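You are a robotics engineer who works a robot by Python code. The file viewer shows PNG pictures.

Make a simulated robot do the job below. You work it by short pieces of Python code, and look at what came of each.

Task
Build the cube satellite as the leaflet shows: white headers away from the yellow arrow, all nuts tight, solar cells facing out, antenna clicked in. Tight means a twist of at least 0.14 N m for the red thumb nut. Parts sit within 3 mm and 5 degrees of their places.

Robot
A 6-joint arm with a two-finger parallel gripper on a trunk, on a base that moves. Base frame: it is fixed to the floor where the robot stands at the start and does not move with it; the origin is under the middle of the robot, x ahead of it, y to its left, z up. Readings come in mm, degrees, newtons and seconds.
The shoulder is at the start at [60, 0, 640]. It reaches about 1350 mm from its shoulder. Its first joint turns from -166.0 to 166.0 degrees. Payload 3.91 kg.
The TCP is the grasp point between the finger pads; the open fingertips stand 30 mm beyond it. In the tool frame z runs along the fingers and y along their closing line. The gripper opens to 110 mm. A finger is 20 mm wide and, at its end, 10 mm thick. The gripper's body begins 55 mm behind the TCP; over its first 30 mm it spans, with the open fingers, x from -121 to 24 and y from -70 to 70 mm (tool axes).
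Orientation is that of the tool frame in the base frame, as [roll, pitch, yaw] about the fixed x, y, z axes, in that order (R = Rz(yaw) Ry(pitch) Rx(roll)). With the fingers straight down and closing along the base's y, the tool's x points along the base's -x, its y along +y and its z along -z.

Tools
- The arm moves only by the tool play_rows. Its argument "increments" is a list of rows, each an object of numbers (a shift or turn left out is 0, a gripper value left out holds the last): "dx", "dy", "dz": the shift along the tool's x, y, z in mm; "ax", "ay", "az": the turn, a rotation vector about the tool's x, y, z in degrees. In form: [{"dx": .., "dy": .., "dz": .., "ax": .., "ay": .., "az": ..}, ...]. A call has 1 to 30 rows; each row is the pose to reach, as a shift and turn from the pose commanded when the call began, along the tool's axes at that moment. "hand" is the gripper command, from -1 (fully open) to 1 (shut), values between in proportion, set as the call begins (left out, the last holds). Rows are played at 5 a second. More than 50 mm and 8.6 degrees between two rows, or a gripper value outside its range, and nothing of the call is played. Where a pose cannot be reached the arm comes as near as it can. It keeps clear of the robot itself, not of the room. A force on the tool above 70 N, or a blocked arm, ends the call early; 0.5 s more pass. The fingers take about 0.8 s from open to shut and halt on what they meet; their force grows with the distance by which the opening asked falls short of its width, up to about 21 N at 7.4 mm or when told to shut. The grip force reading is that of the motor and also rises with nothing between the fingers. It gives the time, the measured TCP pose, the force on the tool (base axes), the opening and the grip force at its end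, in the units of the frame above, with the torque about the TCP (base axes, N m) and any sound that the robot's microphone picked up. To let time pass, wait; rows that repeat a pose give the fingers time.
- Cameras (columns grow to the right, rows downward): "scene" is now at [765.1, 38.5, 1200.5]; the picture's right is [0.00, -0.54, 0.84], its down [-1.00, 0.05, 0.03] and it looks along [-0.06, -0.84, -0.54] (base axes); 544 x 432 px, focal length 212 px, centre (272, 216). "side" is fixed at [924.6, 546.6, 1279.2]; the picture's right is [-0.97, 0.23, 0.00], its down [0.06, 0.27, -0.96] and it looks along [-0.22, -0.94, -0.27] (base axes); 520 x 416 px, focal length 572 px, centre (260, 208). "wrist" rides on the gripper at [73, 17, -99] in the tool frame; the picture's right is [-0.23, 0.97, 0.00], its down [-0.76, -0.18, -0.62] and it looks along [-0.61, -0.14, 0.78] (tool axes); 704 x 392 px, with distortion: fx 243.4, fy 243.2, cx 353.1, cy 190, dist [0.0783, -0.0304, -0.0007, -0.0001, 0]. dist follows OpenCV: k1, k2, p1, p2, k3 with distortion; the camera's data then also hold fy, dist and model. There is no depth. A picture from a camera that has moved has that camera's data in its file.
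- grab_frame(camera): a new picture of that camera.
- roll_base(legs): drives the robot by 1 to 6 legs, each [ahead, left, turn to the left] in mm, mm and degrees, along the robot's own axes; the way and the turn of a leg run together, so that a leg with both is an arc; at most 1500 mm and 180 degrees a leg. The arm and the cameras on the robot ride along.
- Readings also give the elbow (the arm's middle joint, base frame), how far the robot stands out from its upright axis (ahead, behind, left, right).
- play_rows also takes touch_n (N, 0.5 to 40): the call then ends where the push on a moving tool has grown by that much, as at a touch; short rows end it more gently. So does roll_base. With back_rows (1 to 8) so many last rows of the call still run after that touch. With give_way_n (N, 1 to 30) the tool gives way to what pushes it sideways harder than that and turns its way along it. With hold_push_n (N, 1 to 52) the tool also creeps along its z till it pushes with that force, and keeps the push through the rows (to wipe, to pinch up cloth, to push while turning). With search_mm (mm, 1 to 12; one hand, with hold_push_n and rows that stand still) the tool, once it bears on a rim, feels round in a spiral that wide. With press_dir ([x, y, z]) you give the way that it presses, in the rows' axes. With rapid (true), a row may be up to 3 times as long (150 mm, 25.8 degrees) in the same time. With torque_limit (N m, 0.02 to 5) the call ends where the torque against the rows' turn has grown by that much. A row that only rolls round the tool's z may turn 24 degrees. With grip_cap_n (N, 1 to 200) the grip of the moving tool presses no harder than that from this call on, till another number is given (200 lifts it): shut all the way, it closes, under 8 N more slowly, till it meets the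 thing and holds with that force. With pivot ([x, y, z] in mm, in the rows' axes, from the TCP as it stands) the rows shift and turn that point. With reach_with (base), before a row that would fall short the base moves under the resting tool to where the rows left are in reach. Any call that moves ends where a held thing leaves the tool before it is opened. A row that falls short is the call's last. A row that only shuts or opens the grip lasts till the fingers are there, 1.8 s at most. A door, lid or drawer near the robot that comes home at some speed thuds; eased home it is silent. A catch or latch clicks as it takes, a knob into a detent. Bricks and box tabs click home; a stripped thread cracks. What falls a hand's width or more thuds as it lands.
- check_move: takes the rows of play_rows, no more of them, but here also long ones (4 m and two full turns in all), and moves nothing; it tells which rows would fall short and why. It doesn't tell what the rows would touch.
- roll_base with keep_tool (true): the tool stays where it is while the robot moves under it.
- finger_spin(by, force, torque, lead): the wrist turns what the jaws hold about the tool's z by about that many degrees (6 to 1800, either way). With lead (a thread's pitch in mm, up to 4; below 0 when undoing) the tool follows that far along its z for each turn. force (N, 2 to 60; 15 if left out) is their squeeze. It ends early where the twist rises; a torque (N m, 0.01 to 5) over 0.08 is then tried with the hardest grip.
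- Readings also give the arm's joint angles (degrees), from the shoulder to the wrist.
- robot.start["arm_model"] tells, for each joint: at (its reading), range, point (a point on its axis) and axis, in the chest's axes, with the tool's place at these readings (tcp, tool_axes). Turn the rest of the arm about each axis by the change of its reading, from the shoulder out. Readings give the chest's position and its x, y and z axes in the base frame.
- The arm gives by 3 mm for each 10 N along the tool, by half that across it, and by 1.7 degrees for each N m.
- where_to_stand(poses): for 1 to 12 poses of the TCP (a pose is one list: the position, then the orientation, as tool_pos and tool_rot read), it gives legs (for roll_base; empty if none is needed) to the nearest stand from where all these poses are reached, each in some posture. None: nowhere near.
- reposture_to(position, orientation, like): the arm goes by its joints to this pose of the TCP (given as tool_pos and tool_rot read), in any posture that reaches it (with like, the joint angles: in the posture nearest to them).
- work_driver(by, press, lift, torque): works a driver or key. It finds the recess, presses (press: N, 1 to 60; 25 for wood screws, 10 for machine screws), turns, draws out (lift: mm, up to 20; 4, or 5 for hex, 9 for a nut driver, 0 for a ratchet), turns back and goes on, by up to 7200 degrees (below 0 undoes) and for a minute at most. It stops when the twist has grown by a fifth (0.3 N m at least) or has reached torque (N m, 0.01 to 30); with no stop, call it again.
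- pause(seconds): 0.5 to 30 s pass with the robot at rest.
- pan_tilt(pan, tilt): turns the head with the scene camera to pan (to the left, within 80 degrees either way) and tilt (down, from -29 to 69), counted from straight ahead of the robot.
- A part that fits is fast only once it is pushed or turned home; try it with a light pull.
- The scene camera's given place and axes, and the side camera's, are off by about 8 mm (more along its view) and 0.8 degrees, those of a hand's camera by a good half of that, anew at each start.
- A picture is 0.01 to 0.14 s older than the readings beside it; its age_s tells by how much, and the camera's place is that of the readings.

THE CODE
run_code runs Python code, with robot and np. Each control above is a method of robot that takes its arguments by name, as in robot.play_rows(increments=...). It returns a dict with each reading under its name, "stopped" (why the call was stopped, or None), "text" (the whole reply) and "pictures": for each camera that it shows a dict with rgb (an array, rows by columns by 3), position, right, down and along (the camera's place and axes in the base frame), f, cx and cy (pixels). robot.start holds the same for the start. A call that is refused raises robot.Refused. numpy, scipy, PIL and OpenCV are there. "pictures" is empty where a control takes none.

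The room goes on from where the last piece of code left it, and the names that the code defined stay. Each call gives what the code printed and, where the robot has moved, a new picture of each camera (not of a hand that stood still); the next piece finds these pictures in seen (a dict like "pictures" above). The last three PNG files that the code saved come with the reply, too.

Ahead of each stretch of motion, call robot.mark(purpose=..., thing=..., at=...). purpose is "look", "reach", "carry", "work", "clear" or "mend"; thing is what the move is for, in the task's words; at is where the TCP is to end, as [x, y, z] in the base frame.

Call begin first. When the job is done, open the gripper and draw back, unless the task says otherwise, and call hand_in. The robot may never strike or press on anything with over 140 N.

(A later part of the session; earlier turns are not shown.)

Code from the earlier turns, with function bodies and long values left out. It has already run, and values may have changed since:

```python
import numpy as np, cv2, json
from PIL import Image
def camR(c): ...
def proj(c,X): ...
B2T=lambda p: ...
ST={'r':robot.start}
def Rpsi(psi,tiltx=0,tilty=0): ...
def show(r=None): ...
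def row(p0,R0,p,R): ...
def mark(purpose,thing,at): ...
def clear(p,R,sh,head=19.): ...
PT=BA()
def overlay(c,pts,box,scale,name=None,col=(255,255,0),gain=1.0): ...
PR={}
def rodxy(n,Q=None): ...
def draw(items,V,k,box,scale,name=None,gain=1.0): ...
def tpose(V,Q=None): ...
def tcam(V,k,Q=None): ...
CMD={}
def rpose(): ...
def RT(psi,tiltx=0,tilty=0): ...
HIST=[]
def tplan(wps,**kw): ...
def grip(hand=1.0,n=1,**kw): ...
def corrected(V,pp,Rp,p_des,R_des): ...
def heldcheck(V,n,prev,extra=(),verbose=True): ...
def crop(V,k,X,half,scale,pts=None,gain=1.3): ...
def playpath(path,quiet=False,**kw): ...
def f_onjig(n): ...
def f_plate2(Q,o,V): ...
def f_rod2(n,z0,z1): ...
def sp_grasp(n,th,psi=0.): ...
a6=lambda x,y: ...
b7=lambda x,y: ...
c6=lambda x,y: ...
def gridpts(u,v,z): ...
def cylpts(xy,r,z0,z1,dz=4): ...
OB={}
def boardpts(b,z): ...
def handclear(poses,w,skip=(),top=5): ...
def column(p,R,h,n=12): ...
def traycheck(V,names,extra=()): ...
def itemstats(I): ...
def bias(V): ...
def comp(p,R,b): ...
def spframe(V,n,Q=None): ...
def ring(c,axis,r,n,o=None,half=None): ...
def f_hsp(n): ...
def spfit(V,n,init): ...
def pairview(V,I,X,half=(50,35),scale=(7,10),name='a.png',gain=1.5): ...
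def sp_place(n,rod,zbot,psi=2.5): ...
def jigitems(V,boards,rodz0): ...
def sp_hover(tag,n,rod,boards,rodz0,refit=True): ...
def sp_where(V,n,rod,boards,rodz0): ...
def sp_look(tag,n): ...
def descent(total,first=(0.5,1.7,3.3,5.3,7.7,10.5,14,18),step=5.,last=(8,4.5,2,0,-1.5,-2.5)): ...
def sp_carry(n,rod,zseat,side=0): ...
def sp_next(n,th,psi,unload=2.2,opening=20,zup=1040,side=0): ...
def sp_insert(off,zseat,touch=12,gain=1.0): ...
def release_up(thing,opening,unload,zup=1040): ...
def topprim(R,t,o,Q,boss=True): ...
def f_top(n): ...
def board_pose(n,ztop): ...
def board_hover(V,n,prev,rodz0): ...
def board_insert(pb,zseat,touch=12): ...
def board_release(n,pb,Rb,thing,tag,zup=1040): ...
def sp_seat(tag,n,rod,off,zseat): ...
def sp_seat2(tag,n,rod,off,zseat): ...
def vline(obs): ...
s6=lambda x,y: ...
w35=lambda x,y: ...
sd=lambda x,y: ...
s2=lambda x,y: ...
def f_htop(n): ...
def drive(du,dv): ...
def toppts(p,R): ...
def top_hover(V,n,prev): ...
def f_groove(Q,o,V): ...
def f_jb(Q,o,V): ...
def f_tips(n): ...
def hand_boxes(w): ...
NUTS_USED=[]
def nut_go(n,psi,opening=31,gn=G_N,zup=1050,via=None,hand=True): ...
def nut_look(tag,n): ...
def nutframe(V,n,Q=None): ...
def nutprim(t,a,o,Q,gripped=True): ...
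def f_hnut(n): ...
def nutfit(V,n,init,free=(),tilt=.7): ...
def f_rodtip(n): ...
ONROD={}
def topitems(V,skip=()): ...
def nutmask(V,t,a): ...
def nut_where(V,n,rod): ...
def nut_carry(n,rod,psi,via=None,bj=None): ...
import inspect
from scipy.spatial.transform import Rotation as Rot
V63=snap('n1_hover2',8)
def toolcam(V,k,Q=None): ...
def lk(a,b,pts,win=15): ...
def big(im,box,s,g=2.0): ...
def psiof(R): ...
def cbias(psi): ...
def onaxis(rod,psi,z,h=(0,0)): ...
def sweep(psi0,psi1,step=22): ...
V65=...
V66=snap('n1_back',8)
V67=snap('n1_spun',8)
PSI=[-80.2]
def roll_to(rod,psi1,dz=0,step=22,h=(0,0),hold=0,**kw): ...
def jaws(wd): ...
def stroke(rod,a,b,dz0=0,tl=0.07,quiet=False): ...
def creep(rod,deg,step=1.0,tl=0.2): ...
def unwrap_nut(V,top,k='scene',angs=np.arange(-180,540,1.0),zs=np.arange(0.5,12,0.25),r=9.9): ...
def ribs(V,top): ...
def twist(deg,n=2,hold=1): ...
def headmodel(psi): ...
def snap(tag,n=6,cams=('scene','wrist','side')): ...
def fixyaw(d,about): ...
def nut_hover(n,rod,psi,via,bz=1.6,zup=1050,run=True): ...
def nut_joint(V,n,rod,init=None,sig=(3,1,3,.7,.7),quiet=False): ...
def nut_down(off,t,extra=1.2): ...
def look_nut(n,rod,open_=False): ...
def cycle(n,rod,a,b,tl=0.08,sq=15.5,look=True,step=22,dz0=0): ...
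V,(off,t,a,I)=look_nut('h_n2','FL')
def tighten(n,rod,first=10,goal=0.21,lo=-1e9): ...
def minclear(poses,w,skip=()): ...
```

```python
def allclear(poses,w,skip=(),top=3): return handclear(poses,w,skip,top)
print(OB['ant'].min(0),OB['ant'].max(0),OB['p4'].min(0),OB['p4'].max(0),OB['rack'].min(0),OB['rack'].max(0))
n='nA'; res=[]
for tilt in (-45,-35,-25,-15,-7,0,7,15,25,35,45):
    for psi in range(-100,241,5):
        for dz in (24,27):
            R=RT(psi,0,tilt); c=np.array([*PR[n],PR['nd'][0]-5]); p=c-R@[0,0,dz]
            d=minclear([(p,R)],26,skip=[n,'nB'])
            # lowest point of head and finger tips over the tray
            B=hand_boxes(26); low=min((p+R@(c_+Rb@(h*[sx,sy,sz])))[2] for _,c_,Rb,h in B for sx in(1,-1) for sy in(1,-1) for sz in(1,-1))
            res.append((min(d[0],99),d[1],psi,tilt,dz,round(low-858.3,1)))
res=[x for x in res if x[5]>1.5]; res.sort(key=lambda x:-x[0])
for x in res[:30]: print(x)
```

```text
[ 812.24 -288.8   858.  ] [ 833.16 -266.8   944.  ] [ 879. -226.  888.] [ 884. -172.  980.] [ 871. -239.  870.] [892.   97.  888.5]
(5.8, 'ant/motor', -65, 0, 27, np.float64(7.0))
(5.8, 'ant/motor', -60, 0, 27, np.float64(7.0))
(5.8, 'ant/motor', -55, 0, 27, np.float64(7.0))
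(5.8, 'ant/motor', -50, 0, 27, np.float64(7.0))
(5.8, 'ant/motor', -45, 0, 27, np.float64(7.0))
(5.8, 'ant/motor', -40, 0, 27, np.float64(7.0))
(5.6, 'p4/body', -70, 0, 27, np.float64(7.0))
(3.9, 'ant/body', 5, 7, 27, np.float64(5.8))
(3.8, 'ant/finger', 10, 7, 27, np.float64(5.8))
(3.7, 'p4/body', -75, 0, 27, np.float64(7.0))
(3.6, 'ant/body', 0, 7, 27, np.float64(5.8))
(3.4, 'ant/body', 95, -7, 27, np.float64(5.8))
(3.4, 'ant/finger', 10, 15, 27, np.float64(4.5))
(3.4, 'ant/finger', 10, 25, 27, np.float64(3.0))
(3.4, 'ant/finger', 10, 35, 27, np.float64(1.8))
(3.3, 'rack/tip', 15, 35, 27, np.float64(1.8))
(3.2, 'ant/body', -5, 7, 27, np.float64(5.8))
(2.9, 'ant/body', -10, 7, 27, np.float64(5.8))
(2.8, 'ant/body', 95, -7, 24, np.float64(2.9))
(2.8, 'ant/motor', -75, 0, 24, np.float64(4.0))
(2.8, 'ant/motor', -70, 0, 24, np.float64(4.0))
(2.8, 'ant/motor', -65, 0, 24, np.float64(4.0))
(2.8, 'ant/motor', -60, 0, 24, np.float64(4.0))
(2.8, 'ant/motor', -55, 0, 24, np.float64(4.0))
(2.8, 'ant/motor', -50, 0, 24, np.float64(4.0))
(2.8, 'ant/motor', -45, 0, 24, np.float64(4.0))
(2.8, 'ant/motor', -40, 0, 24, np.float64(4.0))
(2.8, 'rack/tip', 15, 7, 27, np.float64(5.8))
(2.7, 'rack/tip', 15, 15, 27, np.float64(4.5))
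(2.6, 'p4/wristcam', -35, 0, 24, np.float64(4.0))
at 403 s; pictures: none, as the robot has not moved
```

```python
print(OB['wall'].min(0),OB['wall'].max(0),len(OB['wall']))
def wallclear(p,R,w=28):
    B=hand_boxes(w); m=[(1105-max((p+R@(c_+Rb@(h*[sx,sy,sz])))[0] for sx in(1,-1) for sy in(1,-1) for sz in(1,-1)),n_) for n_,c_,Rb,h in B]
    d,n_=min(m); return round(d,1),n_
for rod in ['BL','BR']:
    print(rod,rodxy(rod),[(psi,)+wallclear(np.array([*rodxy(rod),1014]),RT(psi)) for psi in list(range(-45,40,5))+list(range(145,245,5))])
print({k:PT[k] for k in PT})
```

```text
[1105. -700.  860.] [1105.    0. 1300.] 6345
BL [1021.76 -411.67] [(-45, np.float64(-15.8), 'wristcam'), (-40, np.float64(-11.4), 'wristcam'), (-35, np.float64(-6.4), 'wristcam'), (-30, np.float64(-0.7), 'wristcam'), (-25, np.float64(5.7), 'wristcam'), (-20, np.float64(12.6), 'wristcam'), (-15, np.float64(20.1), 'wristcam'), (-10, np.float64(22.0), 'body'), (-5, np.float64(23.4), 'body'), (0, np.float64(25.2), 'body'), (5, np.float64(23.5), 'body'), (10, np.float64(22.3), 'body'), (15, np.float64(21.5), 'body'), (20, np.float64(14.9), 'head'), (25, np.float64(6.2), 'head'), (30, np.float64(-1.9), 'head'), (35, np.float64(-9.4), 'head'), (145, np.float64(-11.1), 'head'), (150, np.float64(-3.7), 'head'), (155, np.float64(4.4), 'head'), (160, np.float64(13.0), 'head'), (165, np.float64(21.5), 'body'), (170, np.float64(22.3), 'body'), (175, np.float64(23.5), 'body'), (180, np.float64(25.2), 'body'), (185, np.float64(23.4), 'body'), (190, np.float64(22.0), 'body'), (195, np.float64(21.0), 'body'), (200, np.float64(20.5), 'body'), (205, np.float64(20.5), 'body'), (210, np.float64(21.0), 'body'), (215, np.float64(19.8), 'wristcam'), (220, np.float64(13.1), 'wristcam'), (225, np.float64(6.9), 'wristcam'),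 (230, np.float64(1.2), 'wristcam'), (235, np.float64(-3.8), 'wristcam'), (240, np.float64(-8.1), 'wristcam')]
BR [1024.83 -483.44] [(-45, np.float64(-18.8), 'wristcam'), (-40, np.float64(-14.5), 'wristcam'), (-35, np.float64(-9.5), 'wristcam'), (-30, np.float64(-3.7), 'wristcam'), (-25, np.float64(2.6), 'wristcam'), (-20, np.float64(9.6), 'wristcam'), (-15, np.float64(17.1), 'wristcam'), (-10, np.float64(18.9), 'body'), (-5, np.float64(20.3), 'body'), (0, np.float64(22.2), 'body'), (5, np.float64(20.5), 'body'), (10, np.float64(19.2), 'body'), (15, np.float64(18.5), 'body'), (20, np.float64(11.8), 'head'), (25, np.float64(3.1), 'head'), (30, np.float64(-5.0), 'head'), (35, np.float64(-12.5), 'head'), (145, np.float64(-14.1), 'head'), (150, np.float64(-6.7), 'head'), (155, np.float64(1.3), 'head'), (160, np.float64(10.0), 'head'), (165, np.float64(18.5), 'body'), (170, np.float64(19.2), 'body'), (175, np.float64(20.5), 'body'), (180, np.float64(22.2), 'body'), (185, np.float64(20.3), 'body'), (190, np.float64(18.9), 'body'), (195, np.float64(17.9), 'body'), (200, np.float64(17.5), 'body'), (205, np.float64(17.5), 'body'), (210, np.float64(17.9), 'body'), (215, np.float64(16.8), 'wristcam'), (220, np.float64(10.0), 'wristcam'), (225, np.float64(3.8), 'wristcam'), (230, np.float64(-1.8), 'wristcam'), (235, np.float64(-6.8), 'wristcam'), (240, np.float64(-11.2), 'wristcam')]
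{'ant': array([ 822.62, -277.75,  943.11]), 'bBL': array([741.83,  89.77, 868.99]), 'bBR': array([746.08,  17.99, 869.71]), 'bFL': array([670.17,  85.23, 869.27]), 'bFR': array([674.47,  13.57, 869.49]), 'boss': array([ 678.43, -264.89,  896.33]), 'c1': array([621.82, 107.69, 856.54]), 'c2': array([909.45, 105.03, 857.82]), 'gBL': array([ 714.84, -126.1 ,  869.81]), 'gBR': array([ 714.96, -198.23,  867.61]), 'gFL': array([ 643.08, -125.28,  869.5 ]), 'gFR': array([ 642.01, -197.18,  869.95]), 'jBL': array([1066.07, -360.25,  871.8 ]), 'jFL': array([ 898.66, -363.48,  872.46]), 'jFR': array([ 910.75, -540.35,  869.25]), 'lbf': array([ 657.29, -831.82,  857.28]), 'lbn': array([ 660.97, -413.43,  857.33]), 'ltf': array([ 806.14, -832.63, 1115.3 ]), 'ltn': array([ 811.51, -414.57, 1115.53]), 'nA': array([ 858.15, -255.07,  871.08]), 'nB': array([ 792.99, -294.71,  871.8 ]), 'nC': array([ 775.73, -192.52,  872.04]), 'nD': array([ 776.02, -142.59,  872.54]), 'rBL': array([711.72, -19.02, 869.11]), 'rBR': array([711.03, -91.04, 869.93]), 'rFL': array([639.91, -18.35, 870.34]), 'rFR': array([638.97, -90.4 , 869.64]), 'rodBL': array([1021.48, -411.86,  989.6 ]), 'rodBR': array([1025.29, -484.38,  988.86]), 'rodFL': array([ 948.66, -413.49,  990.06]), 'rodFR': array([ 952.09, -486.22,  989.94]), 'sb1': array([826.02,  71.12, 883.81]), 'sb2': array([825.46,  21.38, 883.63]), 'sb3': array([825.17, -27.84, 883.96]), 'sb4': array([824.68, -77.77, 883.88]), 'sf1': array([777.71,  71.71, 883.74]), 'sf2': array([777.55,  21.92, 883.44]), 'sf3': array([777.25, -27.82, 883.61]), 'sf4': array([776.77, -77.56, 883.87]), 'tBL': array([ 716.54, -229.21,  882.95]), 'tFL': array([ 641.6 , -227.17,  888.63])}
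at 403 s; pictures: none, as the robot has not moved
```

```python
def boxpts(V,names=('wristcam','head','lens','bracket','body','motor')):
    p,R=tpose(V); L=[]
    for n_,c_,Rb,h in hand_boxes(V['r']['width']):
        if n_ not in names: continue
        for ax in range(3):
            o=[i for i in range(3) if i!=ax]
            for s1 in(1,-1):
                for s2 in(1,-1):
                    for s in np.linspace(-1,1,9):
                        q=np.zeros(3); q[ax]=s; q[o[0]]=s1; q[o[1]]=s2; L.append(p+R@(c_+Rb@(h*q)))
    return np.array(L)
ims=[crop(V,'side',tpose(V)[0]+[0,0,70],70,5,boxpts(V),1.0) for V in (V66,V67)]
wl=np.array([[1105,v,z] for v in np.arange(-900,300,12) for z in (854,)])
c=tcam(V66,'scene'); q=(wl-c['position'])@camR(c); a1=overlay(c,proj(c,wl[q[:,2]>30]),(0,0,544,300),2,gain=1.5)
c=tcam(V67,'wrist'); q=(wl-c['position'])@camR(c); a2=overlay(c,proj(c,wl[(q[:,2]>30)&(np.hypot(q[:,0],q[:,1])<1.5*q[:,2])]),(0,0,704,300),2,gain=1.5)
c=tcam(V67,'scene'); q=(wl-c['position'])@camR(c); a3=overlay(c,proj(c,wl[q[:,2]>30]),(0,150,544,432),2,gain=1.5)
c=tcam(V67,'side'); a4=overlay(c,proj(c,wl),(0,130,260,412),2,gain=1.0)
Image.fromarray(np.hstack(ims)).save('a.png'); Image.fromarray(np.vstack([a1,a3])).save('b.png'); Image.fromarray(a4).save('c.png')
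```

```text
at 403 s; pictures: a.png, b.png, c.png
```

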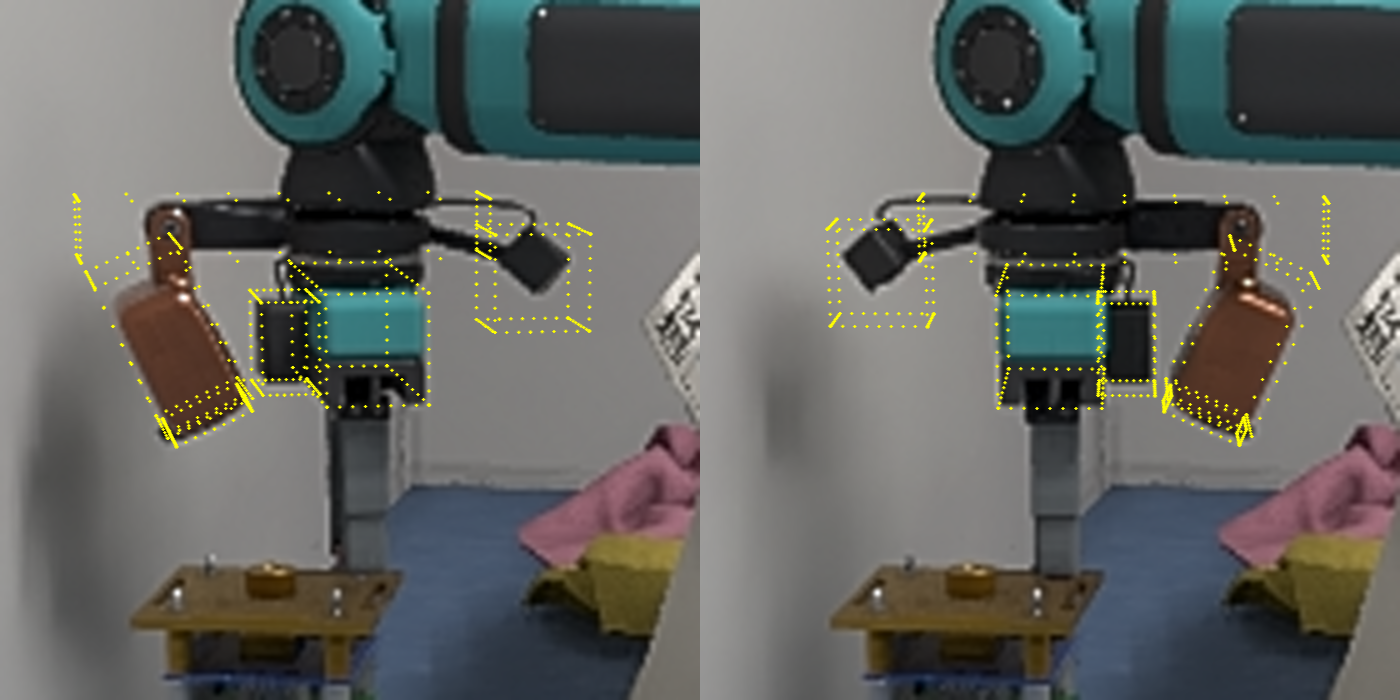

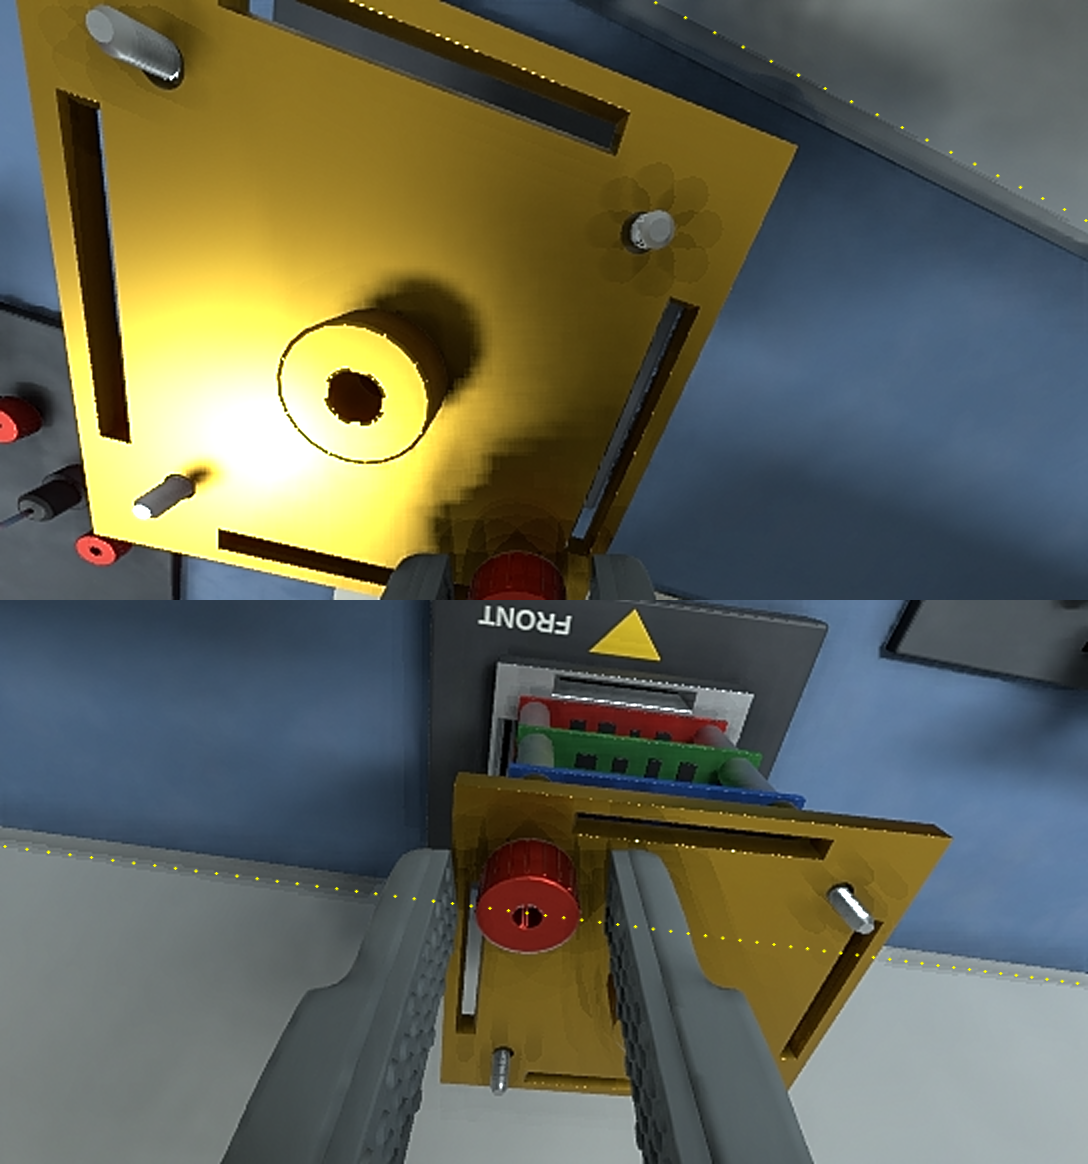

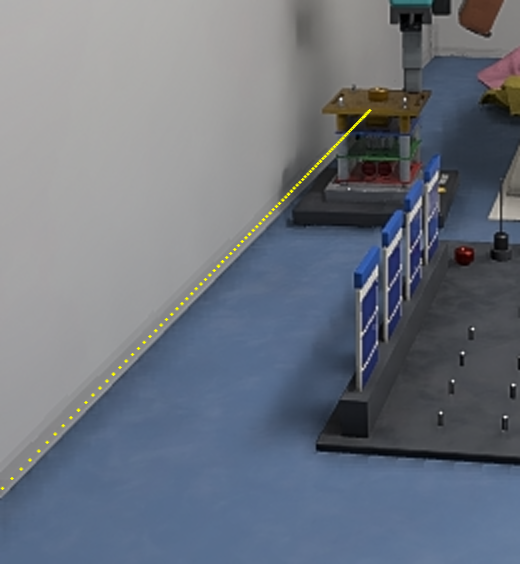

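```python
from scipy.ndimage import gaussian_filter1d as gf
from scipy.signal import find_peaks
def prof(V,k,vr):
    c=tcam(V,k); o=c['position']; us=np.arange(1075,1150,0.25); vs=np.arange(vr[0],vr[1],2.)
    U,Vv=np.meshgrid(us,vs); X=np.c_[U.ravel(),Vv.ravel(),np.full(U.size,854.)]; q=proj(c,X).astype(np.float32)
    H,W=V[k]['rgb'].shape[:2]; ok=((q[:,0]>1)&(q[:,0]<W-2)&(q[:,1]>1)&(q[:,1]<H-2)).reshape(U.shape).all(1)
    if ok.sum()<5: print(V['tag'],k,'not seen'); return None
    im=cv2.remap(V[k]['f32'].astype(np.float32),q[:,0].reshape(U.shape),q[:,1].reshape(U.shape),cv2.INTER_CUBIC)[ok]
    m=np.median(im,0); g=np.linalg.norm(gf(m,2,axis=0,order=1),axis=1); pk,_=find_peaks(g,height=0.08,distance=6)
    print(V['tag'],k,vr,'cam u,z',np.round(o[[0,2]]),'n',ok.sum(),[(float(us[i]),round(float((us[i]-o[0])/(o[2]-854)),3),round(float(g[i]),2)) for i in pk])
    return cv2.resize(np.clip(im*1.5,0,255).astype(np.uint8),(900,120))
ims=[prof(V66,'scene',(-640,-540)),prof(V67,'scene',(-800,-650)),prof(V67,'scene',(-200,-120)),prof(V67,'side',(-100,150)),prof(V67,'side',(-350,-150)),prof(V67,'wrist',(-700,-560)),prof(V66,'wrist',(-800,-620)),prof(V65,'scene',(-750,-600)),prof(V63,'scene',(-700,-560))]
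Image.fromarray(np.vstack([i for i in ims if i is not None])).save('a.png')
```

```text
n1_back scene (-640, -540) cam u,z [1018. 1056.] n 16 [(1076.25, 0.289, 0.2), (1081.0, 0.313, 0.13), (1085.5, 0.335, 0.26), (1090.0, 0.358, 0.38), (1094.25, 0.379, 6.71), (1098.25, 0.399, 2.63), (1101.75, 0.416, 0.72), (1103.25, 0.423, 4.09), (1104.75, 0.431, 0.27), (1106.75, 0.441, 0.25), (1109.5, 0.454, 0.39), (1112.25, 0.468, 0.24), (1115.0, 0.482, 0.3), (1118.25, 0.498, 0.13), (1120.75, 0.51, 0.09), (1128.25, 0.547, 0.15), (1130.0, 0.556, 0.11), (1132.25, 0.567, 0.12), (1136.5, 0.588, 0.17), (1140.5, 0.608, 0.23), (1142.0, 0.615, 0.16), (1144.0, 0.625, 0.24), (1145.5, 0.633, 0.25), (1148.0, 0.645, 0.24)]
n1_spun scene (-800, -650) cam u,z [ 888. 1055.] n 60 [(1076.25, 0.936, 0.2), (1079.25, 0.951, 0.33), (1082.0, 0.964, 0.25), (1084.25, 0.976, 0.24), (1088.25, 0.995, 1.98), (1090.75, 1.008, 6.58), (1092.75, 1.018, 1.36), (1096.25, 1.035, 0.37), (1099.25, 1.05, 0.59), (1101.25, 1.06, 2.53), (1103.25, 1.07, 0.61), (1105.0, 1.079, 1.88), (1107.25, 1.09, 0.44), (1109.25, 1.1, 2.14), (1112.0, 1.114, 0.4), (1115.25, 1.13, 0.12), (1119.25, 1.15, 0.1), (1143.5, 1.27, 0.08), (1147.75, 1.291, 0.1)]
n1_spun scene (-200, -120) cam u,z [ 888. 1055.] n 40 [(1078.75, 0.948, 0.36), (1080.5, 0.957, 0.31), (1086.5, 0.987, 0.33), (1091.5, 1.012, 2.05), (1094.0, 1.024, 8.83), (1097.0, 1.039, 0.79), (1102.0, 1.064, 0.67), (1104.5, 1.076, 0.64), (1108.0, 1.094, 1.96), (1111.75, 1.112, 2.2), (1114.75, 1.127, 0.11)]
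n1_spun side (-100, 150) cam u,z [ 696. 1282.] n 100 [(1077.75, 0.891, 0.37), (1079.25, 0.894, 0.4), (1081.5, 0.9, 0.31), (1085.25, 0.908, 0.35), (1088.25, 0.915, 0.25), (1094.0, 0.929, 1.71), (1097.5, 0.937, 12.14), (1100.75, 0.945, 1.98), (1103.5, 0.951, 0.29), (1106.5, 0.958, 0.42), (1111.0, 0.968, 0.09), (1114.5, 0.977, 1.75), (1119.5, 0.988, 0.22), (1123.5, 0.998, 1.49), (1125.75, 1.003, 0.19), (1130.0, 1.013, 0.08)]
n1_spun side (-350, -150) cam u,z [ 696. 1282.] n 100 [(1077.25, 0.89, 0.27), (1080.5, 0.897, 0.43), (1084.0, 0.905, 0.39), (1086.75, 0.912, 0.34), (1090.75, 0.921, 1.72), (1094.5, 0.93, 9.95), (1098.75, 0.94, 1.88), (1104.75, 0.954, 0.18), (1108.0, 0.961, 0.29), (1112.25, 0.971, 0.88), (1114.25, 0.976, 0.72), (1116.0, 0.98, 0.27), (1118.25, 0.985, 0.76), (1121.25, 0.992, 0.89), (1123.25, 0.997, 0.8), (1125.5, 1.002, 0.16), (1127.5, 1.007, 0.14), (1130.5, 1.014, 0.16), (1133.25, 1.02, 0.1), (1136.25, 1.027, 0.16)]
n1_spun wrist not seen
n1_back wrist (-800, -620) cam u,z [ 880. 1112.] n 90 [(1076.0, 0.76, 0.33), (1081.25, 0.781, 0.37), (1083.25, 0.788, 0.39), (1088.25, 0.808, 0.54), (1091.75, 0.821, 3.76), (1095.5, 0.836, 0.38), (1099.25, 0.85, 0.41), (1106.25, 0.878, 1.23), (1112.5, 0.902, 0.75), (1123.75, 0.945, 0.1), (1147.5, 1.037, 0.09)]
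n1_s1 scene (-750, -600) cam u,z [ 939. 1058.] n 9 [(1076.0, 0.672, 0.12), (1077.75, 0.681, 0.15), (1079.75, 0.69, 0.19), (1083.25, 0.708, 0.2), (1084.75, 0.715, 0.16), (1086.5, 0.724, 0.18), (1091.0, 0.746, 2.26), (1092.5, 0.753, 6.51), (1094.0, 0.76, 0.96), (1098.0, 0.78, 2.81), (1099.5, 0.787, 0.61), (1101.5, 0.797, 0.12), (1103.75, 0.808, 0.18), (1105.25, 0.816, 5.87), (1106.75, 0.823, 0.23), (1108.5, 0.831, 0.19), (1110.25, 0.84, 0.3), (1113.75, 0.857, 0.09), (1115.25, 0.865, 0.14), (1119.5, 0.885, 0.27), (1121.0, 0.893, 0.1), (1125.75, 0.916, 0.19), (1129.25, 0.933, 0.14), (1131.0, 0.942, 0.23), (1133.75, 0.955, 0.22), (1136.5, 0.969, 0.16), (1140.25, 0.987, 0.14), (1143.25, 1.002, 0.14), (1145.5, 1.013, 0.16)]
n1_hover2 scene (-700, -560) cam u,z [ 970. 1064.] n 70 [(1075.75, 0.507, 0.43), (1080.5, 0.53, 0.31), (1083.5, 0.544, 0.28), (1090.25, 0.576, 1.94), (1092.25, 0.586, 7.18), (1094.25, 0.595, 1.09), (1097.25, 0.609, 0.23), (1100.0, 0.623, 0.3), (1102.75, 0.636, 1.0), (1105.0, 0.646, 0.66), (1106.75, 0.655, 0.26), (1108.75, 0.664, 1.55), (1110.5, 0.673, 0.45), (1112.25, 0.681, 0.18), (1114.0, 0.689, 0.13), (1116.0, 0.699, 0.14), (1118.5, 0.711, 0.13), (1120.5, 0.72, 0.13), (1122.25, 0.729, 0.1), (1124.0, 0.737, 0.16), (1125.5, 0.744, 0.13), (1127.25, 0.753, 0.15), (1129.25, 0.762, 0.17), (1131.25, 0.772, 0.23), (1133.0, 0.78, 0.13), (1136.25, 0.796, 0.1), (1138.75, 0.807, 0.08), (1140.5, 0.816, 0.12), (1147.75, 0.85, 0.16)]
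at 403 s; pictures: a.png
```

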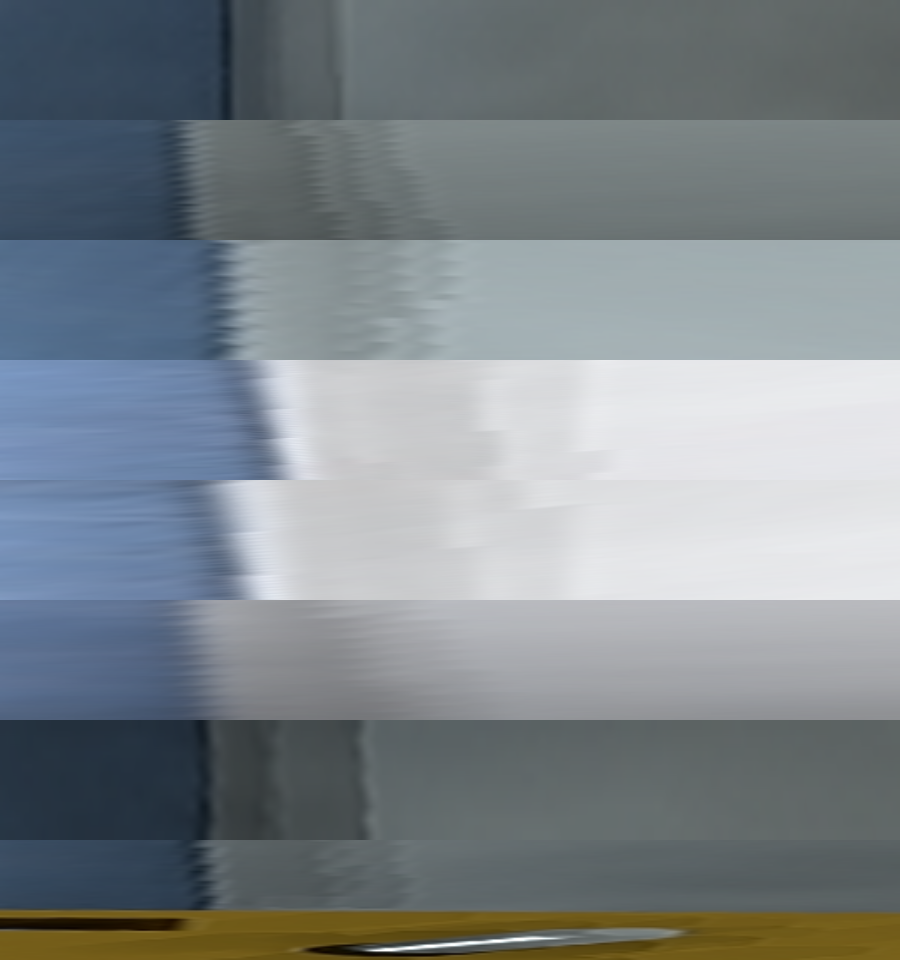

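```python
OB['wall'][:,0]=1100
def wallclear(p,R,w=28):
    B=hand_boxes(w); m=[(1100-max((p+R@(c_+Rb@(h*[sx,sy,sz])))[0] for sx in(1,-1) for sy in(1,-1) for sz in(1,-1)),n_) for n_,c_,Rb,h in B]
    d,n_=min(m); return round(float(d),1),n_
E=np.array([[*(h[2]-h[0]),*Rot.from_matrix(h[3]@h[1].T).as_rotvec(degrees=True),psiof(h[1])] for h in HIST[-14:]]); print(np.round(E,2))
n='nA'
for psi in (-42,-46,-50,-55,-60):
    pg=np.array([*PR[n],PR['nd'][0]+21.5]); print(psi,handclear(column(pg,RT(psi),120,25),28,skip=[n],top=6))
pg=np.array([*PR[n],PR['nd'][0]+21.5]); Rg=RT(-50); p0,R0=CMD['p'].copy(),CMD['R'].copy()
wps=[([p0[0],p0[1],1052],R0),([pg[0],pg[1],1045],Rg),(pg+[0,0,45],Rg)]
path=tplan(wps,v=40,blend=18,vend=5); print(len(path),handclear(path,28,skip=[n,'topj','nutFL','rodFL'],top=7))
print(clear(pg,Rpsi(-50),[203+57,-185+19,640]) if False else '', ST['r']['chest position'])
print(clear(pg,Rpsi(-50),B2T(ST['r']['chest position'])))
```

```text
[[  -1.23   -0.2     0.67    0.04    0.36   -0.3   -40.  ]
 [   1.3     0.24    0.67    0.05    0.13    0.   -155.  ]
 [   1.12    0.17    0.87    0.14    0.18    0.   -155.  ]
 [  -1.14    0.15    0.32   -0.02    0.28   -0.3   -40.  ]
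 [  -1.33   -0.23    0.02    0.04    0.36   -0.3   -40.  ]
 [  -0.59   -0.1     1.92    0.01    0.22   -0.1  -155.  ]
 [  -0.24    0.13    2.02    0.01    0.22   -0.1  -155.  ]
 [  -0.34   -0.13    1.88    0.51    0.16   -0.23   -4.27]
 [  -0.47   -0.06    1.88    0.41    0.07    0.17   -4.27]
 [  -0.47   -0.06    1.88    0.53    0.07    0.57  -14.27]
 [  -0.47   -0.06    1.88    0.36    0.04    0.57  -28.27]
 [  -0.84   -0.19    0.18    0.3    -0.27    0.54  -41.84]
 [  -0.69   -0.03    0.18    0.2    -0.22    0.67  -48.27]
 [  -0.4     0.06    0.18    0.14   -0.02    0.6   -54.7 ]]
-42 ant/motor 5.3, p4/wristcam 8.6, ant/lens 8.9, ant/head 11.5, p4/body 11.8, rack/finger 16.2
-46 ant/motor 5.3, ant/lens 8.2, ant/head 10.9, p4/body 11.4, p4/wristcam 11.8, rack/finger 15.0
-50 ant/motor 5.3, ant/lens 7.7, ant/head 10.5, p4/body 10.9, rack/finger 13.8, rack/tip 14.1
-55 ant/motor 5.3, ant/lens 7.4, p4/body 9.9, ant/head 10.2, rack/finger 12.3, rack/tip 12.6
-60 ant/motor 5.3, ant/lens 7.3, p4/body 8.7, ant/head 10.2, rack/finger 10.7, rack/tip 11.1
14 leaflet/head 13.8, p4/body 18.0, p4/finger 24.8, p4/tip 25.3, rack/tip 25.6, ant/finger 31.2, ant/tip 31.6
 [131.6, -241.6, 639.2]
leaf  163 table  251 j4  100 j7  134 err 0.0
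at 403 s; pictures: none, as the robot has not moved
```

```python
mark('clear','red thumb nut',CMD['p']+[0,0,38])
r=jaws(28); e=Rot.from_matrix(rpose()[1]@CMD['R'].T).as_rotvec(degrees=True); print(e)
fixyaw(float(np.clip(e[2]+0.15,0,0.7)),CMD['p'])
n='nA'; pg=np.array([*PR[n],PR['nd'][0]+21.5]); Rg=RT(-46); p0,R0=CMD['p'].copy(),CMD['R'].copy(); BT=np.array([0.3,0.3,0.8])
mark('reach','red thumb nut',pg)
wps=[([p0[0],p0[1],1054],R0),([925,-335,1054],RT(-50)),(np.array([pg[0],pg[1],1045])-BT,Rg),(pg+[0,0,42]-BT,Rg)]
path=tplan(wps,v=40,blend=18,vend=5); print(len(path),handclear(path,28,skip=[n,'topj','nutFL','rodFL'],top=7))
r=playpath(path+[path[-1]]*2)
V75=snap('n3_above',8); I=traycheck(V75,['nA','nB']); p,R=tpose(V75); print('nut top in tool',R.T@(np.array([*PR[n],PR['nd'][0]])-p))
ims=[draw(I,V75,'scene',(100,60,460,400),2,gain=1.5),draw(I,V75,'wrist',(170,0,530,340),2,gain=1.5)]; Image.fromarray(np.hstack(ims)).save('a.png')
```

```text
[ 0.16  0.12 -0.  ]
14 p4/body 15.8, rack/tip 23.5, leaflet/head 24.8, p4/finger 26.3, p4/tip 26.8, ant/finger 29.6, ant/tip 29.7
t 407.6 uvz [ 858.01 -257.28  937.5 ] psi -46.20 lean [0.   0.14] F [ 0.13 -0.38 -0.2 ] M [0.01 0.01 0.01] w 28.7 g 0.2 stopped None
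   read-cmd [ 0.08 -1.52  1.96] [ 0.14 -0.   -0.2 ] mean F [-0.07 -0.32  0.22]
edge fit: n 101 median |r| 0.28 px within .5 px 0.69
tool [ 856.39 -256.01  936.85] psi -46.20 lean [-0.01  0.15] seen-cmd [-1.53 -0.25  1.31] nz [-0.7   0.9  -0.42  0.02  0.02 -0.01]
nut top in tool [ 1.59  0.99 64.01]
at 408 s; pictures: scene, wrist, side, a.png
```

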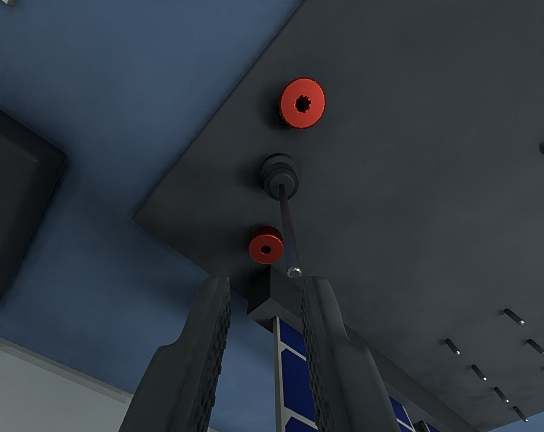

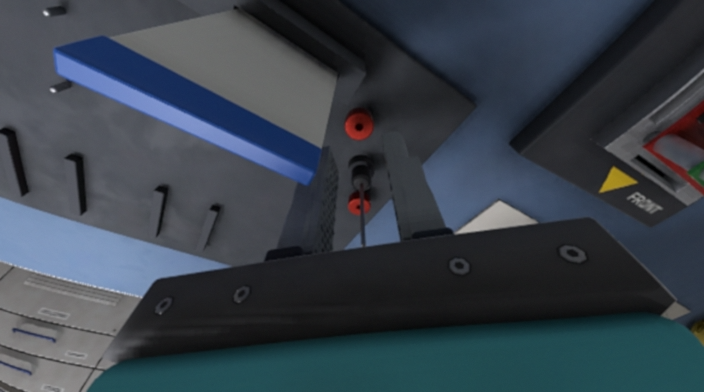

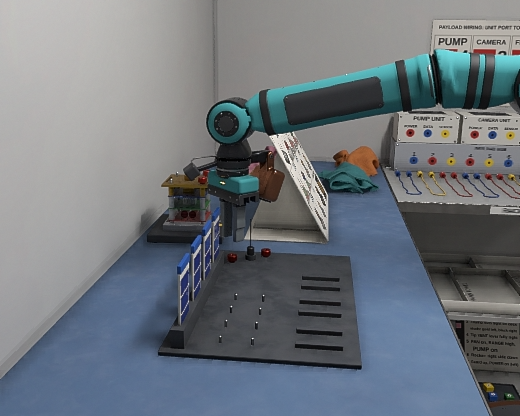

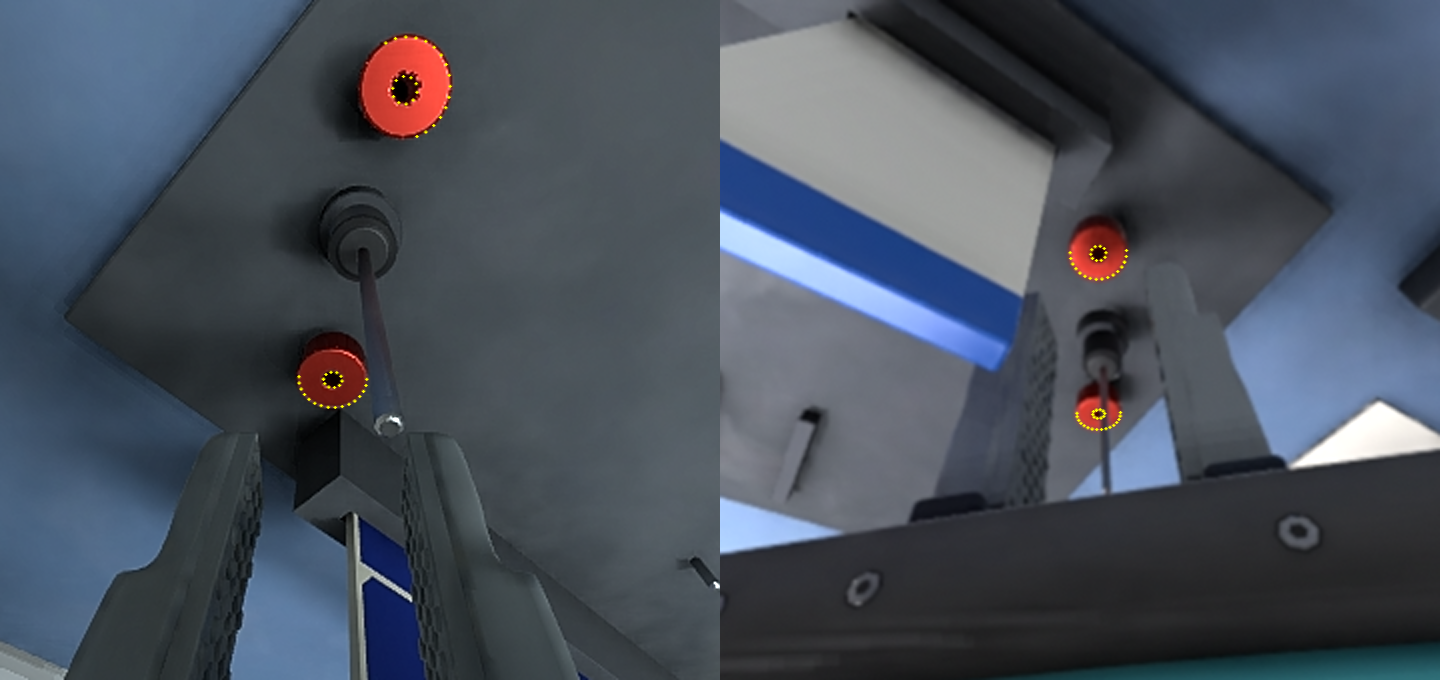

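```python
c=tcam(V75,'scene'); d=camR(c)@np.array([(294.3-c['cx'])/c['f'],(271.6-c['cy'])/c['f'],1]); o=c['position']
s=np.linalg.lstsq(d[:2,None],np.array([822.7,-277.8])-o[:2],rcond=None)[0][0]; tip=o+s*d; print('antenna tip',tip,'in tool',R.T@(tip-p))
corr=np.array([*PR['nA'],0])-[p[0],p[1],0]; D=p[2]-(PR['nd'][0]+21.5); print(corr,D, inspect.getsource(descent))
p0,R0=CMD['p'].copy(),CMD['R'].copy()
if tip[2]<946:
    ds=[4,10,16,22,28,33,37,40,D-1,D]; path=[(p0+corr*min(1,(i+1)/2)+[0,0,-x],R0) for i,x in enumerate(ds)]
    r=playpath(path+[path[-1]],touch_n=3)
    V76,g,I=nut_look('n3_pre','nA'); pairview(V76,I,np.array([*PR['nA'],PR['nd'][0]]))
```

```text
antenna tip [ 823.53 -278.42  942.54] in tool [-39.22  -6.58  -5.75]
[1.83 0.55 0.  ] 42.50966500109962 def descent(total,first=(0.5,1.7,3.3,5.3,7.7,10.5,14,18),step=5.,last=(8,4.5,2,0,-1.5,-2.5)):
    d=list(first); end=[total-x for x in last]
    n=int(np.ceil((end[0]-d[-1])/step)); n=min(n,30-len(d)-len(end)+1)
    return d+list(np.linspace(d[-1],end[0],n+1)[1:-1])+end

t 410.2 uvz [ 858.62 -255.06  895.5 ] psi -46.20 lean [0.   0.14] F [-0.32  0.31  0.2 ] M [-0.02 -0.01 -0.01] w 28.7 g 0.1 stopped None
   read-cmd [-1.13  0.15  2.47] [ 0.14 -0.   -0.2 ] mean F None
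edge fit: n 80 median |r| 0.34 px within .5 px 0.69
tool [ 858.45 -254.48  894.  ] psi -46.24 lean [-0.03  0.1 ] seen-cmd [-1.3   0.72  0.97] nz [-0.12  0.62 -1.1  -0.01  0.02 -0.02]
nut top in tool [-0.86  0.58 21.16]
at 410 s; pictures: scene, wrist, side, a.png
```

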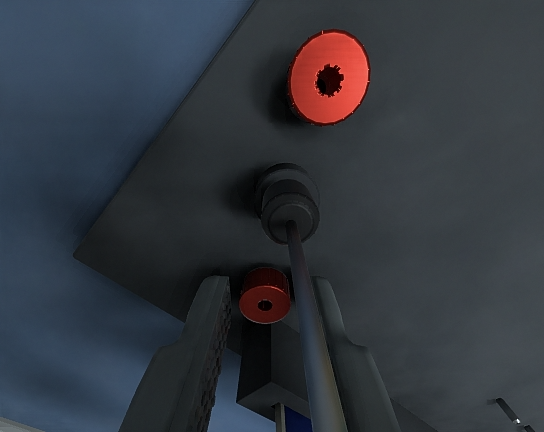

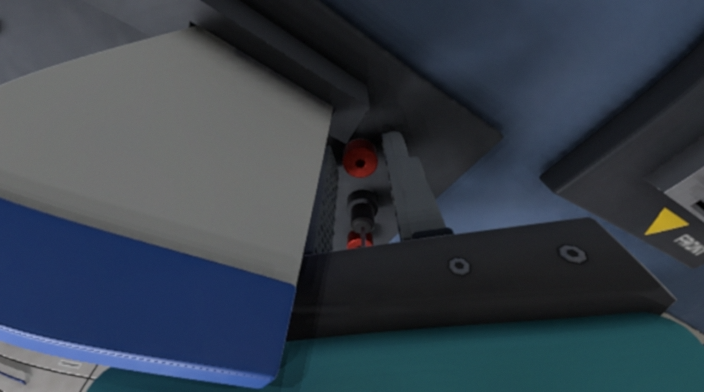

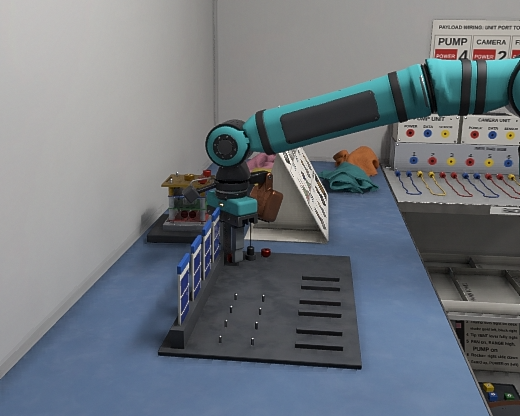

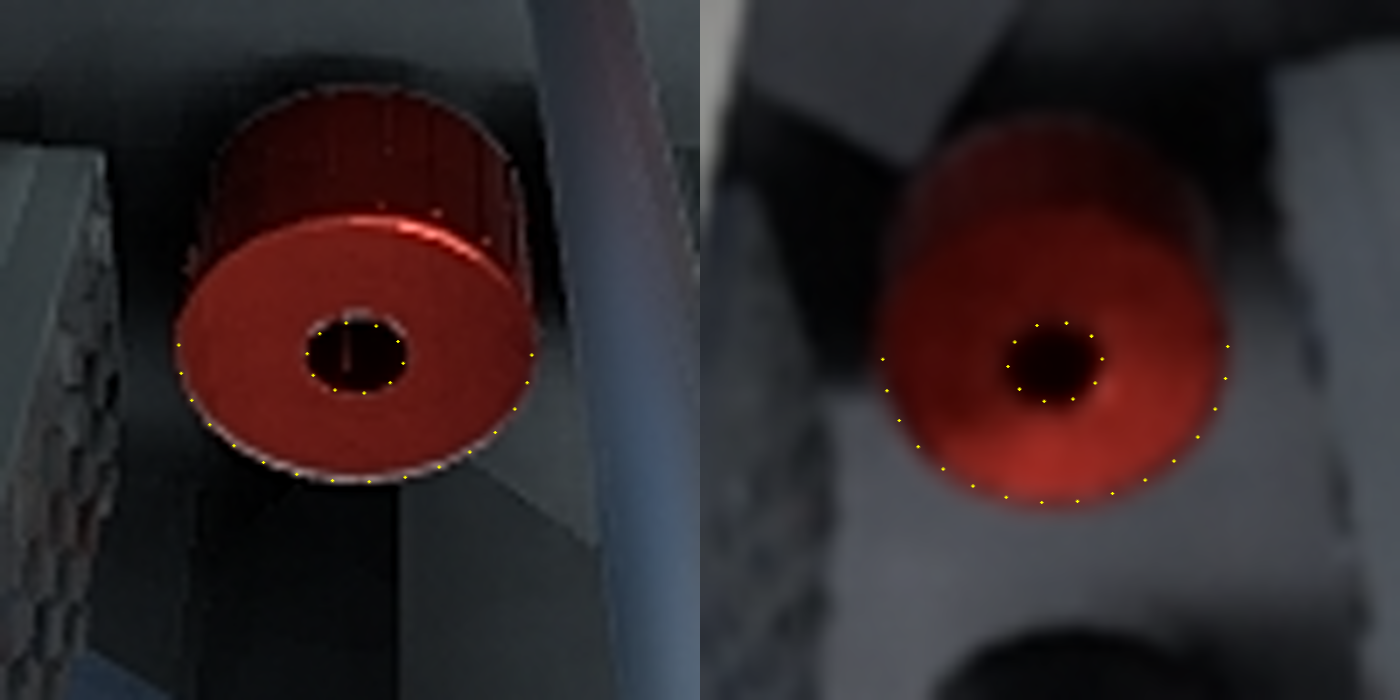

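```python
r=grip(1.0); NUTS_USED.append('nA'); OB.pop('nA',None)
V77=snap('n3_grip',8); I=nutfit(V77,'h_n3',[-0.8,0.2,21.2,0,0])
CB=[np.array([-0.1,0.4]),np.array([0.0,0.5])]
def nut_hover(n,rod,psi,via,bz=1.0,zup=1050,run=True,psi_in=None):
    h=PR[n]; ph,R=onaxis(rod,psi,1010.8+h[2]-bz,h[:2]); p0,R0=CMD['p'].copy(),CMD['R'].copy()
    wps=[(p0+[0,0,60],R0),([p0[0],p0[1],zup],R0)]+via+[(ph+[0,0,30],RT(psi_in or psi)),(ph,R)]
    path=tplan(wps,v=40,blend=18,vend=5); print(len(path),handclear(path,20,skip=NUTS_USED+['topj','rod'+rod],top=8))
    if not run: return path
    mark('carry','red thumb nut',ph-[0,0,12]); PSI[0]=psi
    return playpath(path+[path[-1]]*2)
via=[([905,-315,1062],RT(65)),([965,-400,1062],RT(165))]
path=nut_hover('h_n3','BR',226,via,run=False,psi_in=208)
print(np.round([[*p,psiof(R),wallclear(p,R)[0]] for p,R in path[::2]+path[-1:]]))
pp=path[::-1][::2][::-1]; print(robot.check_move(increments=[row(CMD['p'],CMD['R'],p,R) for p,R in pp])['text'])
```

```text
t 411.0 uvz [ 858.94 -255.37  895.5 ] psi -46.20 lean [-0.07  0.21] F [0.17 1.96 0.7 ] M [-0.02  0.    0.04] w 18.7 g 20.8 stopped None
   read-cmd [-0.81 -0.17  2.47] [ 0.21  0.07 -0.2 ] mean F [-0.28  0.19 -0.24]
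edge fit: n 114 median |r| 0.33 px within .5 px 0.71
nut in hand [-1.24  0.37 20.82 -1.54  1.12] +- [0.05 0.05 0.04 0.43 0.38]
44 wall/wristcam -1.7, ant/lens 7.8, p4/body 10.1, rack/tip 11.2, rack/finger 11.7, ant/motor 11.9, wall/body 12.6, p4/wristcam 14.2
[[ 860. -255.  901.  -46.  140.]
 [ 860. -255.  957.  -46.  140.]
 [ 860. -255. 1035.  -46.  140.]
 [ 865. -262. 1051.  -33.  147.]
 [ 871. -271. 1053.  -18.  162.]
 [ 878. -279. 1055.   -2.  164.]
 [ 884. -287. 1056.   14.  154.]
 [ 891. -296. 1058.   29.  125.]
 [ 897. -304. 1060.   45.   98.]
 [ 903. -313. 1062.   61.   78.]
 [ 912. -325. 1062.   77.   63.]
 [ 921. -338. 1062.   92.   53.]
 [ 931. -351. 1062.  108.   45.]
 [ 940. -365. 1062.  124.   43.]
 [ 950. -378. 1062.  139.   49.]
 [ 959. -391. 1062.  155.   62.]
 [ 973. -411. 1062.  171.   66.]
 [ 995. -442. 1061. -174.   44.]
 [1017. -472. 1061. -158.   20.]
 [1026. -485. 1052. -147.   12.]
 [1026. -485. 1039. -139.    2.]
 [1026. -485. 1032. -135.   -3.]
 [1026. -485. 1031. -134.   -4.]]
would fall short: row 15, 16, 17, 18, 19, 20, 21, 22 (row 15: joint 6 at its end (1 is at the shoulder); short by 5.0 mm and 115.0 degrees; another posture of the arm reaches the last pose; with reach_with the robot looks for a place from which the rows are in reach)
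at 411 s; pictures: scene, wrist, side
```

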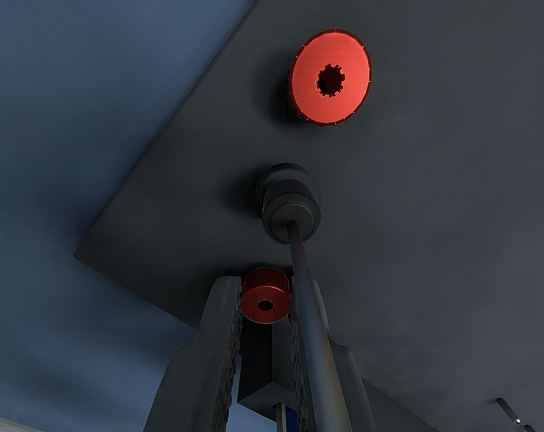

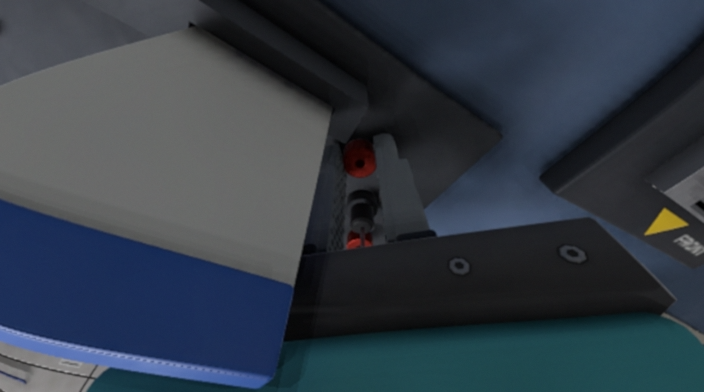

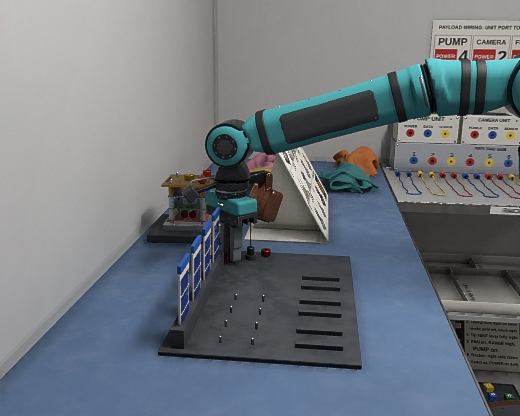

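```python
r=nut_hover('h_n3','BR',224,via,psi_in=206)
print(r['joint angles'],r['stands out'])
V78=snap('n3_hover',8); PR['h_n3'][3:]=0; off,t,a,I=nut_joint(V78,'h_n3','BR'); pairview(V78,I,t+5*a)
```

```text
43 wall/wristcam 0.0, ant/lens 7.9, p4/body 10.1, rack/tip 11.2, rack/finger 11.8, wall/body 12.0, ant/motor 12.2, p4/wristcam 14.3
t 420.8 uvz [1025.51 -483.57 1032.8 ] psi -136.00 lean [-0.06  0.35] F [-0.12 -0.25  0.1 ] M [0.   0.   0.01] w 18.6 g 21.5 stopped None
   read-cmd [-0.46  0.99  2.18] [ 0.35  0.06 -0.  ] mean F [-0.09 -0.06 -0.06]
[39.2, 29.7, 0.0, 53.6, 0.4, 96.6, -154.1] [802.0, 305.0, 305.0, 651.0]
edge fit: n 468 median |r| 0.18 px within .5 px 0.86
head [-0.   -0.08  0.04  0.06  0.03  0.08] nz [-0.07  0.78 -0.31 -0.02 -0.01 -0.04]
nut in hand [-1.5   0.22 21.41 -0.19  0.2 ] +- [0.11 0.07 0.14 0.42 0.39]
tool [1025.02 -483.98 1032.11] psi -136.05 lean [-0.03  0.38] seen-cmd [-0.95  0.59  1.49]
nut top [1023.8  -482.9  1010.72] foot - rod tip [-1.03  0.56  5.42] foot above plate 14.97 lean [-0.03  0.1 ]
at 421 s; pictures: scene, wrist, side, a.png
```

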